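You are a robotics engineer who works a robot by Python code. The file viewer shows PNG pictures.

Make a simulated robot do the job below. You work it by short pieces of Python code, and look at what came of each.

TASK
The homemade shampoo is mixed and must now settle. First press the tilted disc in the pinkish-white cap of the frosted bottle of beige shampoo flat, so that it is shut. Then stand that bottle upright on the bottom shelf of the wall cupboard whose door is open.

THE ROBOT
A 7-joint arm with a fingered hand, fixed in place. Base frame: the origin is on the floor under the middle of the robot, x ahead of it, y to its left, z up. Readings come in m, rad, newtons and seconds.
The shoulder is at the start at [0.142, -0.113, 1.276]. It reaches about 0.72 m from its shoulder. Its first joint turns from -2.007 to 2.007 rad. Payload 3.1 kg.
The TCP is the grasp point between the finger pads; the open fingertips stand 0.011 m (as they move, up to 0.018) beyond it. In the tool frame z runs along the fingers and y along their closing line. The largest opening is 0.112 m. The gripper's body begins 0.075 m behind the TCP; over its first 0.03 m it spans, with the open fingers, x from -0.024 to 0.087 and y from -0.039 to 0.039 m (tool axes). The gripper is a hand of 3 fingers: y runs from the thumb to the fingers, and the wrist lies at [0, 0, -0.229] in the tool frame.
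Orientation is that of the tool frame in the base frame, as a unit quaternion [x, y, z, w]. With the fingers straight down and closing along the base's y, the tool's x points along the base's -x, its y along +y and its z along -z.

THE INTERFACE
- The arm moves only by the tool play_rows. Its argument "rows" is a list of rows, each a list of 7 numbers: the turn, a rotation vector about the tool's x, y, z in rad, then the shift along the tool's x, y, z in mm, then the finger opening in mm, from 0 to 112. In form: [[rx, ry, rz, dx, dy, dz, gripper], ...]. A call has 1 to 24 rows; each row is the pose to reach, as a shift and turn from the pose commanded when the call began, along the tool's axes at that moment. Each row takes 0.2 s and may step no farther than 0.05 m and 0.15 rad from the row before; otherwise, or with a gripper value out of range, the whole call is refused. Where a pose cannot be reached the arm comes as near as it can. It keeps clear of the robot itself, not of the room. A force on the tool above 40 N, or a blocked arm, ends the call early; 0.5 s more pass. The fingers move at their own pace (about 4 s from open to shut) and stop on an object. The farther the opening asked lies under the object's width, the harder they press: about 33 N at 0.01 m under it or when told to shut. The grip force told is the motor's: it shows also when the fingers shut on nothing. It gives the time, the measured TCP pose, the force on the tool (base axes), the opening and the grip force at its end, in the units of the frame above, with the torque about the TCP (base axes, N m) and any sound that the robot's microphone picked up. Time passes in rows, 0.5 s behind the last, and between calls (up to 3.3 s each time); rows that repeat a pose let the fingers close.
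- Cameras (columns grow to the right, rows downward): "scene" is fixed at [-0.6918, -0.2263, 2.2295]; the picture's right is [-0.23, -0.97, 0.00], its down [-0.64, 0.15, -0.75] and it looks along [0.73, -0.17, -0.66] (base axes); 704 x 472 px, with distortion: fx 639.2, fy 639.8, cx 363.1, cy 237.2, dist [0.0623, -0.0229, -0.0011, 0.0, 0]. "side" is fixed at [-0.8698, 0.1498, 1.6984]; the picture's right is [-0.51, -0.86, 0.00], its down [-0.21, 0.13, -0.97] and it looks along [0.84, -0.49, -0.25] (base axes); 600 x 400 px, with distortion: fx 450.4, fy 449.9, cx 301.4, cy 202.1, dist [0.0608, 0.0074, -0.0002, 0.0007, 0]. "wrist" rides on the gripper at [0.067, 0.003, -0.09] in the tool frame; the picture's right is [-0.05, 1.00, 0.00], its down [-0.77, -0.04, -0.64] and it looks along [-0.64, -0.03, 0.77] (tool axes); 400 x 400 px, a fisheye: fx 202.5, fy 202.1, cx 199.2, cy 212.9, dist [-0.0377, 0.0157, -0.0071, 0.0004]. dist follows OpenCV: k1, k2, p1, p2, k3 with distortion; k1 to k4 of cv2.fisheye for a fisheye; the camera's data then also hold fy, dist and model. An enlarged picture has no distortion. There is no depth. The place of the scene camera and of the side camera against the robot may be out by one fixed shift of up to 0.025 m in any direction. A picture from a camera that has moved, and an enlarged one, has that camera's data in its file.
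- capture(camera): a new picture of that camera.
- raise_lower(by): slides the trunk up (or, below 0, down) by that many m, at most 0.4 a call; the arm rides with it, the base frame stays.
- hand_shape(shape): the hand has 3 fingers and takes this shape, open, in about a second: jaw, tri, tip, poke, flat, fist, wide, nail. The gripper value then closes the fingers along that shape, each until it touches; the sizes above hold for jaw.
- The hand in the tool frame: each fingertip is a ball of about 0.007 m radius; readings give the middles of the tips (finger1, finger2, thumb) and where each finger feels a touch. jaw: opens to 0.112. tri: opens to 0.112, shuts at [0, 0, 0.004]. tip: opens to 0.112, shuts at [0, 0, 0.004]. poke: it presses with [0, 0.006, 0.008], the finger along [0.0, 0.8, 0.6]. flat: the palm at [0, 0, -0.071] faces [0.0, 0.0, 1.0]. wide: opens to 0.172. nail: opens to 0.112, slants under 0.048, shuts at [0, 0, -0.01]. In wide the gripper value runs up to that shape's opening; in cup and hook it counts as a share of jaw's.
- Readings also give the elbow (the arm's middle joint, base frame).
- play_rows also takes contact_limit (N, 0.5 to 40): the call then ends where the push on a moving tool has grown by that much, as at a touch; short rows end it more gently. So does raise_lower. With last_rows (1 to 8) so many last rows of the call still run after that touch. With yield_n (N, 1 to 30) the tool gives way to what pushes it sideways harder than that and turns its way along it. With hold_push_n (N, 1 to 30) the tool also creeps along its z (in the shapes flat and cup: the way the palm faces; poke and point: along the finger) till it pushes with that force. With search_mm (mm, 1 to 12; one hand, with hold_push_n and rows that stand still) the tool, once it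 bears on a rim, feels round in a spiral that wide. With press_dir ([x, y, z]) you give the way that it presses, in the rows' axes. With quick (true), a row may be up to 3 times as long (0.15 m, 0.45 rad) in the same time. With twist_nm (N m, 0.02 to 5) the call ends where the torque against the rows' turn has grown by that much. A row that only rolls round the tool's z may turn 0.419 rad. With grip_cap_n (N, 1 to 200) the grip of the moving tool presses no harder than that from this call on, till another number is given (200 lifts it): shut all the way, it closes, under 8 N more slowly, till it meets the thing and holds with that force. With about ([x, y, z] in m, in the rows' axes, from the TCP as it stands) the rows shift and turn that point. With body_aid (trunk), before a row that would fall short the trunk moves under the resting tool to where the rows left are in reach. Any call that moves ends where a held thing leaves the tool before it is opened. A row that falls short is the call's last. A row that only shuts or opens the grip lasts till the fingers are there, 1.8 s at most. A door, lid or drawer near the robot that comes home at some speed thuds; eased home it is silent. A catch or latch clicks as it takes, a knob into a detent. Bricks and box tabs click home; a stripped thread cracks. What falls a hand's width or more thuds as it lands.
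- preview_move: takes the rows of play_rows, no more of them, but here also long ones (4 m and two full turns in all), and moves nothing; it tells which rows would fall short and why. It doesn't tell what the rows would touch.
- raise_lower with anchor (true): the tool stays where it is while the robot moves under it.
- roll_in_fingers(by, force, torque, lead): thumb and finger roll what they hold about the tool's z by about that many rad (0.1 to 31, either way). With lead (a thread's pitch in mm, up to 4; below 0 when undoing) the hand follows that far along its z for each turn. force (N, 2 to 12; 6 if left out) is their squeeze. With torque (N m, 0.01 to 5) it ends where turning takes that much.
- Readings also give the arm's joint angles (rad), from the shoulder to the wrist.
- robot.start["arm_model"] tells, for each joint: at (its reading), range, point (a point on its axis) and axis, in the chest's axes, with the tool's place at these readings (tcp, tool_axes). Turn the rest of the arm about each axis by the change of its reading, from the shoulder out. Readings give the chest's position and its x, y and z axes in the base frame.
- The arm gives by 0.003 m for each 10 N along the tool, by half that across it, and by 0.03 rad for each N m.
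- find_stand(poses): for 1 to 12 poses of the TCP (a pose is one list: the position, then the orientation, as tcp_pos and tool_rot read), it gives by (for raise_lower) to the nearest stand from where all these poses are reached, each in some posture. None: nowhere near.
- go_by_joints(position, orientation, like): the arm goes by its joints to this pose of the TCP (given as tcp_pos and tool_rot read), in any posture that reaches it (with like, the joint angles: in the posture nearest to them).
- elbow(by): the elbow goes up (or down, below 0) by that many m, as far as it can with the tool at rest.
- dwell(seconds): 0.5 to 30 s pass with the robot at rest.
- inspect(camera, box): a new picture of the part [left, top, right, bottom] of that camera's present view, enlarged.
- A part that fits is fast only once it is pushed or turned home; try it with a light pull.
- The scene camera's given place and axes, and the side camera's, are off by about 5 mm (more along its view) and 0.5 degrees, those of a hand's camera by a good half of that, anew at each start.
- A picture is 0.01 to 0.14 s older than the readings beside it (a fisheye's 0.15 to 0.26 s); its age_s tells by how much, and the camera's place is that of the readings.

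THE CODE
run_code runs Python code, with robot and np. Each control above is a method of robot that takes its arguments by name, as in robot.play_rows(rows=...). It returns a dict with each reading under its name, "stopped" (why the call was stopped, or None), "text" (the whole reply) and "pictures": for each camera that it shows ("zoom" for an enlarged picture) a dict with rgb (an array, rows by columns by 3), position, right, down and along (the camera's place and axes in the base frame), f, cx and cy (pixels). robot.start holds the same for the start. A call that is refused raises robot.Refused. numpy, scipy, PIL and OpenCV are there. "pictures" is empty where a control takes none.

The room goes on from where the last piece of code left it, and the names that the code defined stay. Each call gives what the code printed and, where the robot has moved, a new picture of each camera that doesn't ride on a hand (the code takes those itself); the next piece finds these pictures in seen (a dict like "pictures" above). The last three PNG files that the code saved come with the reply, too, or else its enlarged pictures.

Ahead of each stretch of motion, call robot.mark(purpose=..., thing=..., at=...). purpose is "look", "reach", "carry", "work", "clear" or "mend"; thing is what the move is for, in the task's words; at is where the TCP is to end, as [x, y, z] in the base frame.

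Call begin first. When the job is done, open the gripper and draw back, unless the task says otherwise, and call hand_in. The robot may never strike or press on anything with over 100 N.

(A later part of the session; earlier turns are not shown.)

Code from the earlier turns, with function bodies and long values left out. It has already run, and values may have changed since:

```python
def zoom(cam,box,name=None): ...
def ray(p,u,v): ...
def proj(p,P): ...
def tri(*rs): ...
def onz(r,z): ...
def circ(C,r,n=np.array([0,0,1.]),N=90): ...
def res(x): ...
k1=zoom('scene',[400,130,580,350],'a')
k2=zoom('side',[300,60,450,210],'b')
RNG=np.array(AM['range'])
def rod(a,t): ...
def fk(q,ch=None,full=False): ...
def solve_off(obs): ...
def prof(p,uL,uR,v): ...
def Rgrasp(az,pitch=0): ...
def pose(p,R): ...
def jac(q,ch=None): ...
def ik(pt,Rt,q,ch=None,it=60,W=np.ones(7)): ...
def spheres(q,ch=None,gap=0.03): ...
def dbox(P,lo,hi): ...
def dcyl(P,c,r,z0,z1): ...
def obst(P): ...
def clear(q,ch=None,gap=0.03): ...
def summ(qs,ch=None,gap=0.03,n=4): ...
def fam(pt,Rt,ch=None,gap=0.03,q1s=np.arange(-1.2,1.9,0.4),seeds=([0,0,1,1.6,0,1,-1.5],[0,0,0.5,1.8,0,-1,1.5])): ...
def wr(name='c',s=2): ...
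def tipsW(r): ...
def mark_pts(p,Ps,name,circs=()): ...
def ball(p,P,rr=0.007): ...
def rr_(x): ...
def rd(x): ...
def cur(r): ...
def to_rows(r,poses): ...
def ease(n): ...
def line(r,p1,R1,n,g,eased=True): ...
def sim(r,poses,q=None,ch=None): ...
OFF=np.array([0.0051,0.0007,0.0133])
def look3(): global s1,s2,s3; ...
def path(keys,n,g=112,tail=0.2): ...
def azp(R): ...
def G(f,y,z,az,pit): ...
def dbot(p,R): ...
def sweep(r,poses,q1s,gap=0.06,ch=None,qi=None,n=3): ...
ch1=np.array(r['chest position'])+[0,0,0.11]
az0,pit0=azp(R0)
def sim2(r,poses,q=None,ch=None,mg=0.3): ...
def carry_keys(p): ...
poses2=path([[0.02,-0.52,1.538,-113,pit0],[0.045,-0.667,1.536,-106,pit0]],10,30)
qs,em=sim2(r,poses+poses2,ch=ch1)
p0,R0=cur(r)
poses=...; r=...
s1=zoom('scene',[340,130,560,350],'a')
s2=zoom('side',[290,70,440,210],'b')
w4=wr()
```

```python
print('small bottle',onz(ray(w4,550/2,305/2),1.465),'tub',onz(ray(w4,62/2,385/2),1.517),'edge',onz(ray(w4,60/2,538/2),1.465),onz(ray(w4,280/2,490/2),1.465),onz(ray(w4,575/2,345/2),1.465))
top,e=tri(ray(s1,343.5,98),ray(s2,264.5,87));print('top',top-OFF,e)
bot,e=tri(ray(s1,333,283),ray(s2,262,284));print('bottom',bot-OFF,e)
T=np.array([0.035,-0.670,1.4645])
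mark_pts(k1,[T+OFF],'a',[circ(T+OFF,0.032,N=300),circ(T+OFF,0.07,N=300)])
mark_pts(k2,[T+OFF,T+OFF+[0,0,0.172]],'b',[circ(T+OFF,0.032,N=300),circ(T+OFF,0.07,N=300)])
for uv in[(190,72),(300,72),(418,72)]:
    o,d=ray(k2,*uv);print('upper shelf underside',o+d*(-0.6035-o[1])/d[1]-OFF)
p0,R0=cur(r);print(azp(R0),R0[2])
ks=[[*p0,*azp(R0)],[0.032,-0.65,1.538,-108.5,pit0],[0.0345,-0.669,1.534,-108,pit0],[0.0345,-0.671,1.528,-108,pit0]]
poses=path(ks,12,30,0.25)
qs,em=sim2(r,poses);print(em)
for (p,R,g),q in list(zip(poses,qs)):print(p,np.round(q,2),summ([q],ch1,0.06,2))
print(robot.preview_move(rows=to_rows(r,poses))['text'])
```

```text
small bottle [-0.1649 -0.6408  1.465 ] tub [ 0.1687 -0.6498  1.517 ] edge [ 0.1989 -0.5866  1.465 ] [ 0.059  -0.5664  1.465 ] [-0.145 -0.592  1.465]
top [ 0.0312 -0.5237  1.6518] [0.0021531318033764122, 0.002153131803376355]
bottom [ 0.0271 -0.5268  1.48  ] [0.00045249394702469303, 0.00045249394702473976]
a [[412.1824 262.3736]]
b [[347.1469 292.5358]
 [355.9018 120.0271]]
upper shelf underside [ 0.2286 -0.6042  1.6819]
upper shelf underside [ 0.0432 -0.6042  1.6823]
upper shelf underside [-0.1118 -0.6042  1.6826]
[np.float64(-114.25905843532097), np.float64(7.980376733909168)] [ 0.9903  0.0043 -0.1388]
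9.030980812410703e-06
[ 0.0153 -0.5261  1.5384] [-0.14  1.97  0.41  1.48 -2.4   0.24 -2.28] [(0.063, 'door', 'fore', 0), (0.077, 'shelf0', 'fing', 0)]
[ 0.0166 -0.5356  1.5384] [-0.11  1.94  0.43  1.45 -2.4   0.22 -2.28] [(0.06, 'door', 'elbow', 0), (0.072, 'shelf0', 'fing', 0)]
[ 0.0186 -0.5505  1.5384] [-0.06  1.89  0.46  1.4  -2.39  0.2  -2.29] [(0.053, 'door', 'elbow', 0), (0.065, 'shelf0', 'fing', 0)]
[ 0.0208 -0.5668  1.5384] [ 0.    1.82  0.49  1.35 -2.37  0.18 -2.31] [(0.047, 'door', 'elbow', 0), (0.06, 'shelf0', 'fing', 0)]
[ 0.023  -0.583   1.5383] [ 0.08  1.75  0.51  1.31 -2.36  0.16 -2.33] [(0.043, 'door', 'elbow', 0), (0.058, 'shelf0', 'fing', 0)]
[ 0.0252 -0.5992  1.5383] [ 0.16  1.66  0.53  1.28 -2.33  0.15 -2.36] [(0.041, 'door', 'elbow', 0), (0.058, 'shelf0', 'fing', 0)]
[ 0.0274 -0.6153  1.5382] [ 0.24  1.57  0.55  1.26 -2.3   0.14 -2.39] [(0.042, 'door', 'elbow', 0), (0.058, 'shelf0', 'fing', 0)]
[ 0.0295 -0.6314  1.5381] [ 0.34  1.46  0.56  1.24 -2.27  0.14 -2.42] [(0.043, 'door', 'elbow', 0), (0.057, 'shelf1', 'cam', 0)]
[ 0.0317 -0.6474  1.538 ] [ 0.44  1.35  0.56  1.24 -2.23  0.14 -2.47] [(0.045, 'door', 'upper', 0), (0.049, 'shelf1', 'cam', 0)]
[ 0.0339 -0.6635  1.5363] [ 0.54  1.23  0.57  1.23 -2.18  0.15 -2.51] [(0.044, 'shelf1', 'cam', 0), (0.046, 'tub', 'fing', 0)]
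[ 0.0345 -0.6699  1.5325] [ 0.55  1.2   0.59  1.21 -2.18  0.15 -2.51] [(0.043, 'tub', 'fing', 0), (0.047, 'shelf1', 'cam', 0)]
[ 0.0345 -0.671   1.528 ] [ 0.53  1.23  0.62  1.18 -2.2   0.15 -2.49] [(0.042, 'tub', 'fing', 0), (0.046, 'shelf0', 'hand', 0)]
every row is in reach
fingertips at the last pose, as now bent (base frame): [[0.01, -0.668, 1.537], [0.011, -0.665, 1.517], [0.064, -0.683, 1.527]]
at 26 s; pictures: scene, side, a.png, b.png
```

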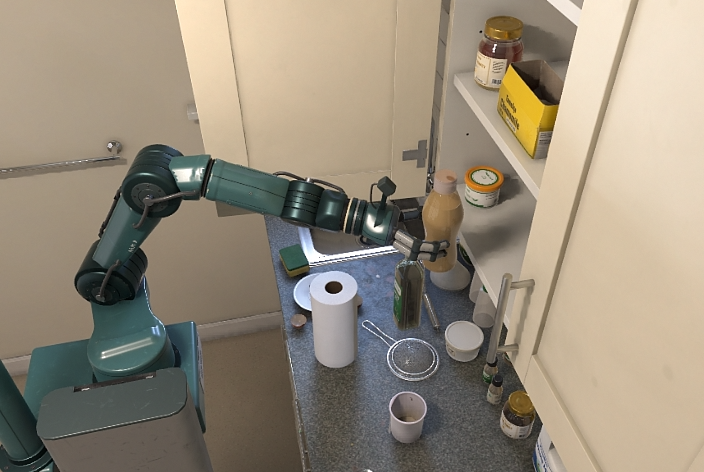

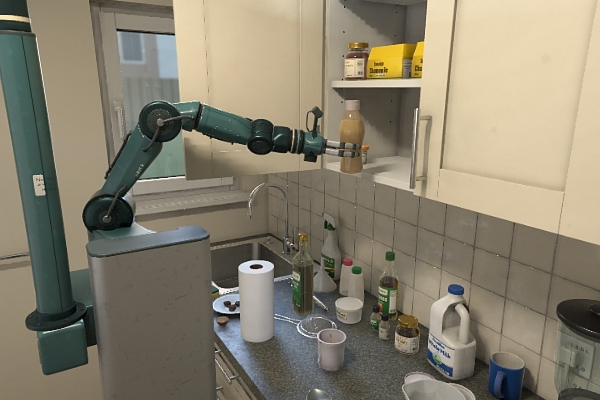

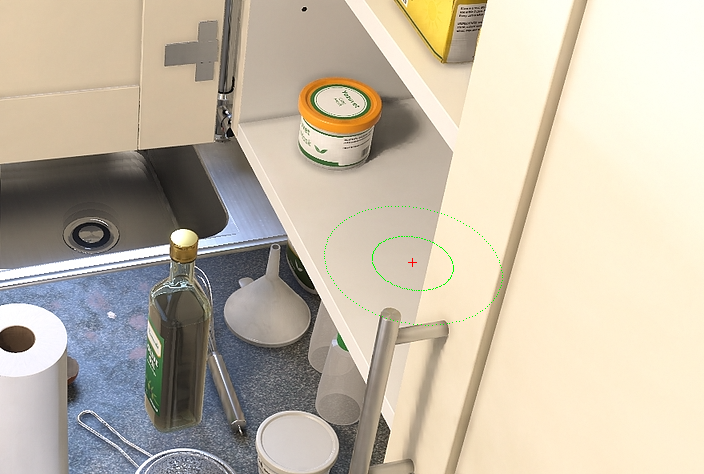

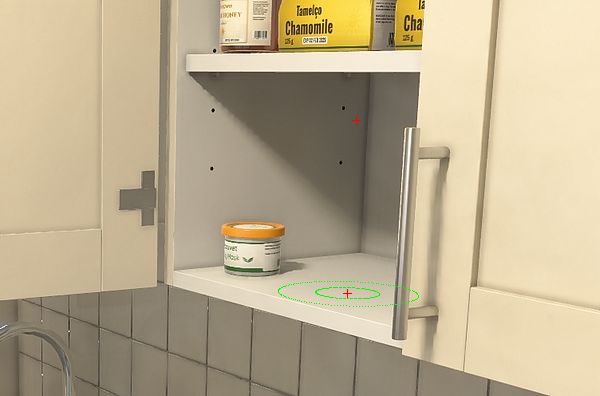

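```python
ks=[[*p0,*azp(R0)],[0.018,-0.56,1.5425,-112.5,pit0],[0.025,-0.65,1.542,-108.5,pit0],[0.0265,-0.669,1.538,-108,pit0],[0.0265,-0.671,1.532,-108,pit0]]
poses=path(ks,14,30,0.25)
qs,em=sim2(r,poses);print(em,qs[-1],summ(qs,ch1,0.06))
pv=robot.preview_move(rows=to_rows(r,poses));print(pv['text'])
assert 'every row' in pv['text']
robot.mark(purpose='carry',thing='frosted bottle of beige shampoo',at=[0.0265,-0.671,1.523])
r=robot.play_rows(rows=to_rows(r,poses));print(r['text'])
p0,R0=cur(r);print(azp(R0),R0[2])
if r['stopped'] is None and np.linalg.norm(p0-poses[-1][0])<0.006 and r['force'][2]<-1.5 and abs(azp(R0)[1]-pit0)<1:
    poses=[(p0+[0,0,-0.0012*i],R0,30) for i in range(1,16)]
    r=robot.play_rows(rows=to_rows(r,poses),contact_limit=3);print(r['text'])
s1=zoom('scene',[380,130,600,350],'a');s2=zoom('side',[310,70,440,200],'b');w4=wr()
```

```text
9.204693597084996e-06 [ 0.549   1.2297  0.6112  1.1782 -2.2016  0.1305 -2.4918] [(0.041, 'shelf1', 'cam', 11), (0.042, 'door', 'elbow', 6), (0.049, 'shelf0', 'hand', 13), (0.05, 'tub', 'fing', 13)]
every row is in reach
fingertips at the last pose, as now bent (base frame): [[0.002, -0.668, 1.541], [0.003, -0.665, 1.521], [0.056, -0.683, 1.531]]
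t: 29.7
tcp_pos: [0.0273, -0.6693, 1.5305]
tool_rot: [-0.446, 0.61, -0.387, -0.529]
force: [-0.1, -0.5, -2.9]
torque: [-0.05, 0.02, 0.01]
finger_gap: 0.0429
grasp_force: 21.8
shape: jaw
fingertips: [[0.0102, 0.0254, 0.0037], [-0.0109, 0.0252, 0.0039], [0.0006, -0.0305, 0.0024]]
touch: [[0.0101, 0.0217, 0.0036], [-0.0105, 0.0219, 0.0028], [-0.0001, -0.0267, 0.0009]]
joint angles: [0.508, 1.286, 0.623, 1.162, -2.271, 0.11, -2.426]
elbow: [0.1456, -0.2264, 1.5779]
joints allow a turn about the tool's z of: [6.283, -0.698]
trunk travel left (down, up): [-0.985, 0.005]
chest position: [0.0011, -0.0022, 1.4086]
chest axes: [[1.0, 0.0, -0.0001], [0.0, 1.0, 0.0014], [0.0001, -0.0014, 1.0]]
[np.float64(-107.63964185244566), np.float64(8.124093500738214)] [ 0.99   -0.0003 -0.1413]
t: 31.7
tcp_pos: [0.0278, -0.67, 1.5255]
tool_rot: [-0.446, 0.61, -0.386, -0.529]
force: [0.9, -0.6, -0.2]
torque: [-0.01, 0.0, 0.02]
finger_gap: 0.0429
grasp_force: 22.2
shape: jaw
fingertips: [[0.0102, 0.0254, 0.0037], [-0.0109, 0.0252, 0.0039], [0.0006, -0.0305, 0.0024]]
touch: [[0.0099, 0.0213, 0.0034], [-0.0099, 0.0217, 0.0036], [0.0, -0.0267, 0.001]]
joint angles: [0.469, 1.325, 0.654, 1.133, -2.293, 0.11, -2.403]
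elbow: [0.1475, -0.2281, 1.5755]
joints allow a turn about the tool's z of: [6.283, -0.873]
trunk travel left (down, up): [-0.985, 0.005]
chest position: [0.0012, -0.0019, 1.4086]
chest axes: [[1.0, 0.0, -0.0002], [0.0, 1.0, 0.0012], [0.0002, -0.0012, 1.0]]
stopped in row 7: the force on the tool changed by as much as was asked; the commanded pose now lies on the row's line, as far along as the tool got
at 32 s; pictures: scene, side, a.png, b.png, c.png
```

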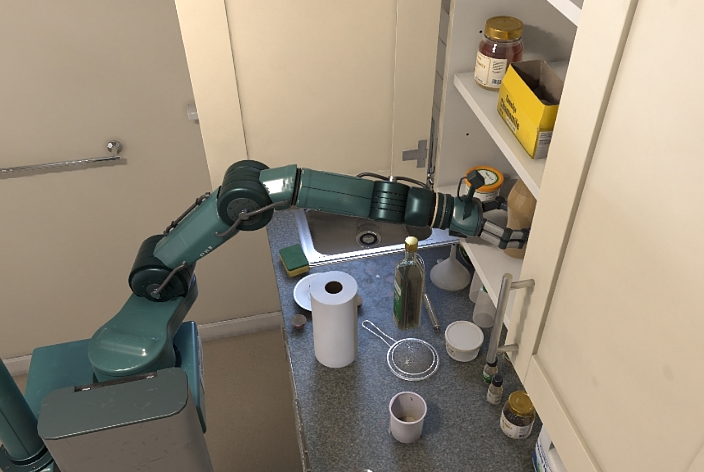

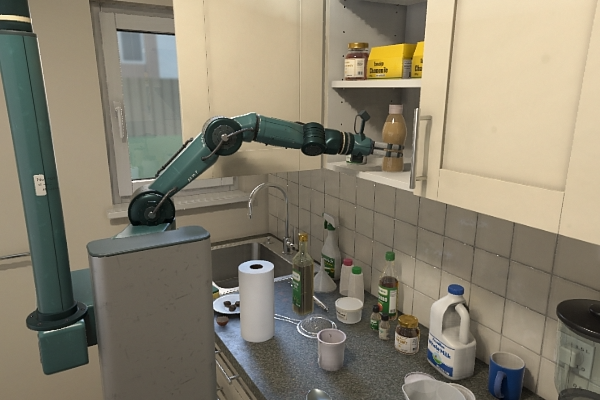

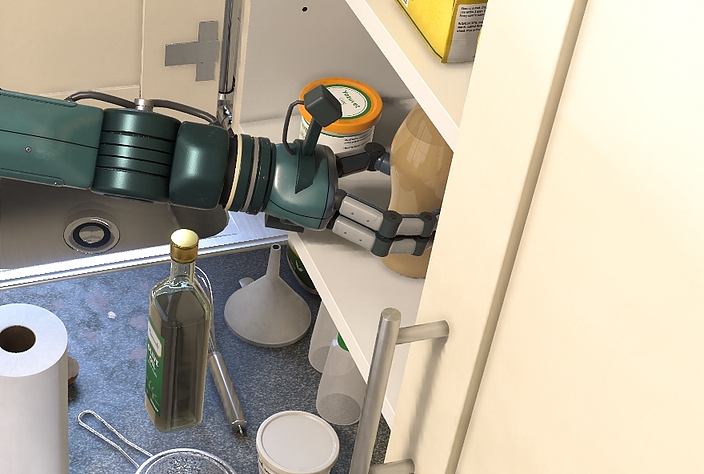

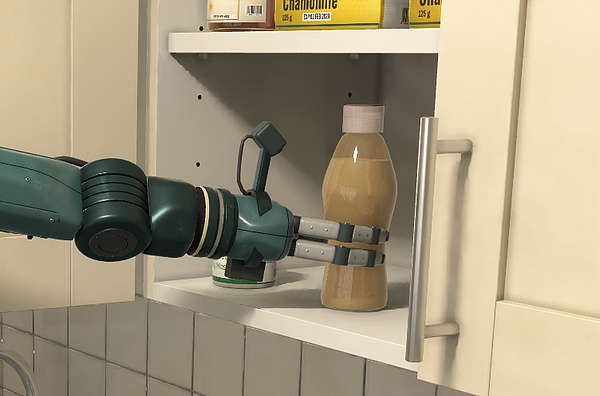

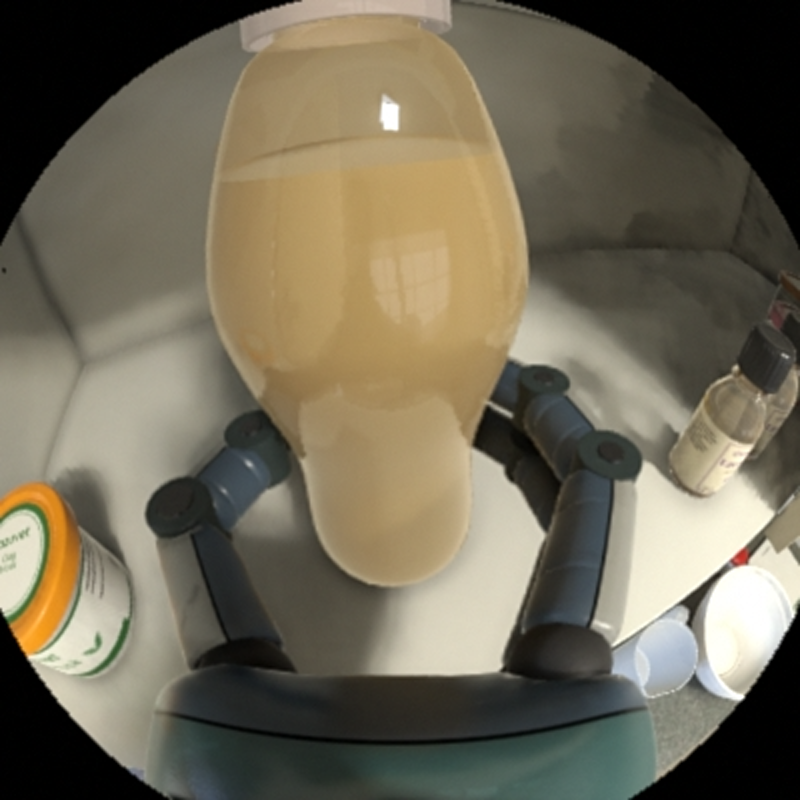

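```python
p0,R0=cur(r);a_,pt_=azp(R0);f_=np.array([np.cos(np.radians(a_)),np.sin(np.radians(a_)),0])
ks=[[*p0,a_,pt_],[*(p0-0.055*f_+[0,0,0.003]),a_,pt_],[0.035,-0.50,1.528,-110,pt_]]
poses=path(ks,11,104,0.3)
qs,em=sim2(r,poses);print(em,qs[-1],summ(qs,ch1,0.104))
sweep(r,poses,[0.2,0.5],0.104,ch1)
pv=robot.preview_move(rows=to_rows(r,poses));print(pv['text'])
assert 'every row' in pv['text'] and summ(qs,ch1,0.104)[0][0]>0.025
robot.mark(purpose='clear',thing='frosted bottle of beige shampoo',at=[0.035,-0.50,1.528])
r=robot.play_rows(rows=[[0,0,0,0,0,0,104]]);print(r['text'])
if r['finger_gap']>0.085:
    r=robot.play_rows(rows=to_rows(r,poses));print(r['text'])
s1=zoom('side',[380,95,412,125],'a');s2=zoom('side',[310,70,440,200],'b');w4=wr()
```

```text
9.737656568289562e-06 [-0.3971  2.1872  0.4118  1.5273 -2.6147  0.258  -2.0646] [(0.034, 'tub', 'fing', 2), (0.038, 'door', 'elbow', 3), (0.044, 'shelf0', 'fing', 0), (0.056, 'shelf1', 'cam', 0)]
0.2 bad [0, 1, 7, 8, 9, 10] [ 0.2   1.65  0.1   1.94 -2.86  0.33 -1.83] [(0.034, 'tub', 'fing', 2), (0.037, 'door', 'elbow', 4), (0.042, 'shelf0', 'fing', 0)]
0.5 bad [7, 8, 9, 10] [ 0.5   1.34 -0.07  2.14 -2.86  0.36 -1.82] [(0.034, 'tub', 'fing', 2), (0.041, 'door', 'elbow', 4), (0.047, 'shelf0', 'hand', 0)]
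every row is in reach
fingertips at the last pose, as now bent (base frame): [[0.009, -0.497, 1.538], [0.01, -0.494, 1.518], [0.063, -0.514, 1.529]]
t: 33.3
tcp_pos: [0.0265, -0.6707, 1.5251]
tool_rot: [-0.446, 0.611, -0.386, -0.529]
force: [1.2, -0.3, 0.6]
mean force: [0.0, 0.3, -0.28]
torque: [-0.02, 0.0, 0.02]
finger_gap: 0.1039
grasp_force: 0.0
shape: jaw
fingertips: [[0.01, 0.0588, 0.0056], [-0.0103, 0.0595, 0.0047], [0.0005, -0.0592, 0.0025]]
joint angles: [0.475, 1.321, 0.654, 1.133, -2.292, 0.108, -2.405]
elbow: [0.1477, -0.2281, 1.5764]
joints allow a turn about the tool's z of: [6.283, -0.873]
trunk travel left (down, up): [-0.985, 0.005]
chest position: [0.001, -0.0019, 1.4086]
chest axes: [[1.0, 0.0, -0.0001], [0.0, 1.0, 0.0012], [0.0001, -0.0012, 1.0]]
t: 36.5
tcp_pos: [0.0366, -0.4992, 1.5287]
tool_rot: [-0.433, 0.618, -0.378, -0.537]
force: [-0.3, -0.3, -0.4]
torque: [0.0, 0.02, -0.01]
finger_gap: 0.1043
grasp_force: 0.1
shape: jaw
fingertips: [[0.01, 0.0588, 0.0056], [-0.0103, 0.0595, 0.0047], [0.0005, -0.0592, 0.0025]]
joint angles: [-0.457, 2.231, 0.445, 1.473, -2.527, 0.25, -2.149]
elbow: [0.1582, -0.0676, 1.6034]
joints allow a turn about the tool's z of: [5.411, -1.047]
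trunk travel left (down, up): [-0.985, 0.005]
chest position: [0.0007, -0.0003, 1.4074]
chest axes: [[1.0, 0.0, -0.0002], [0.0, 1.0, -0.0002], [0.0002, 0.0002, 1.0]]
at 36 s; pictures: scene, side, a.png, b.png, c.png
```

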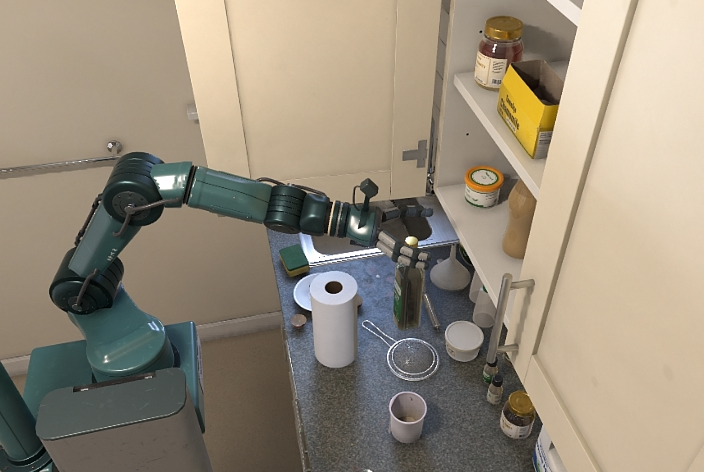

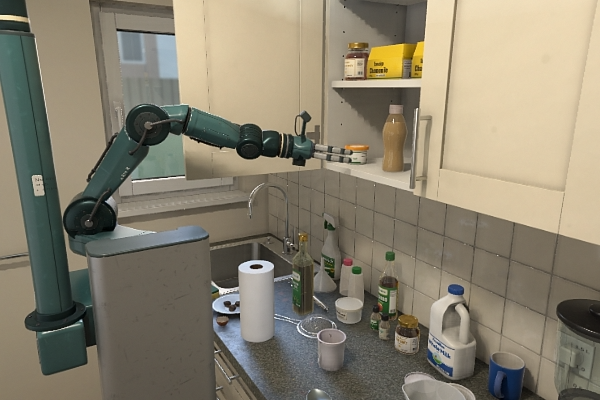

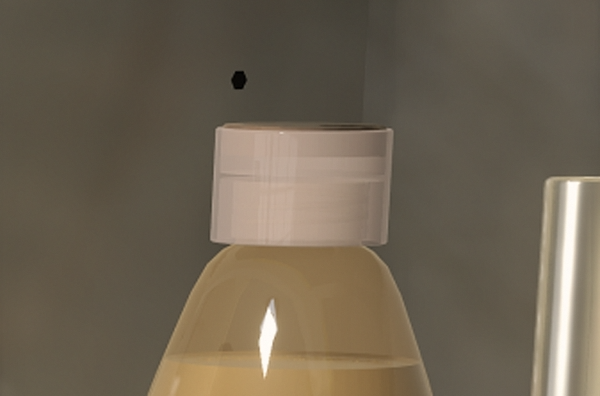

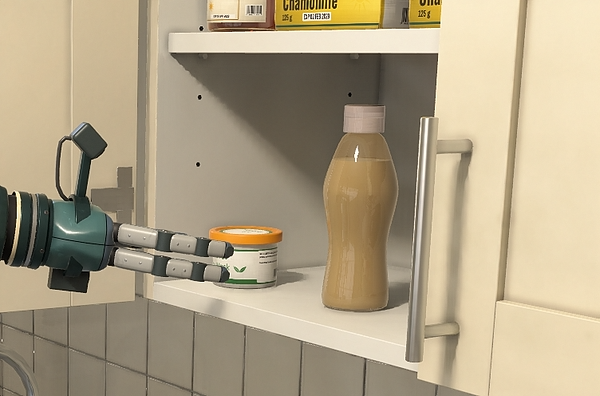

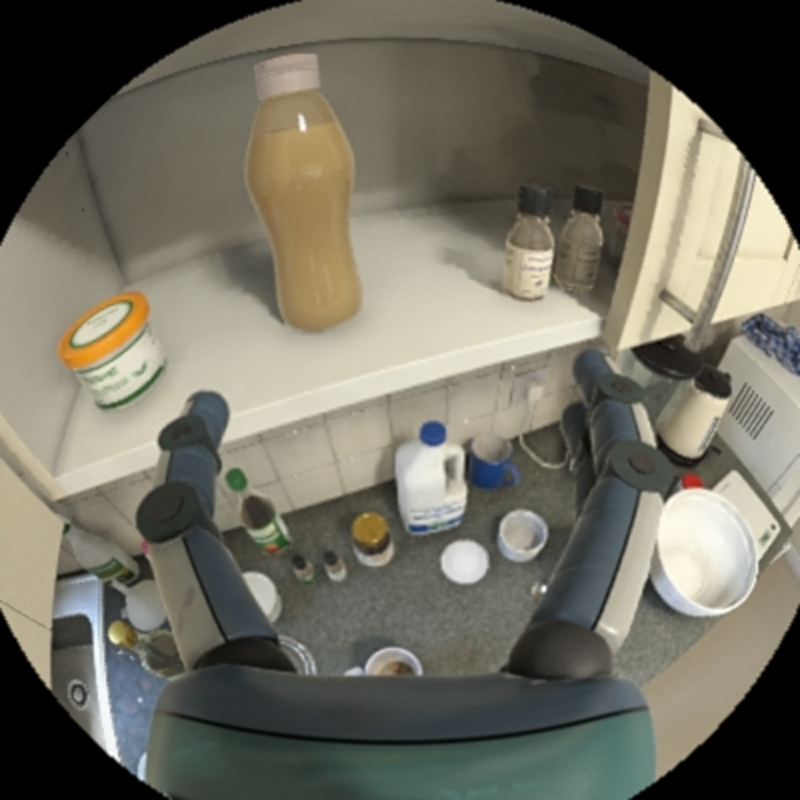

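Request:
hand_in()

```text
Handed in.
```

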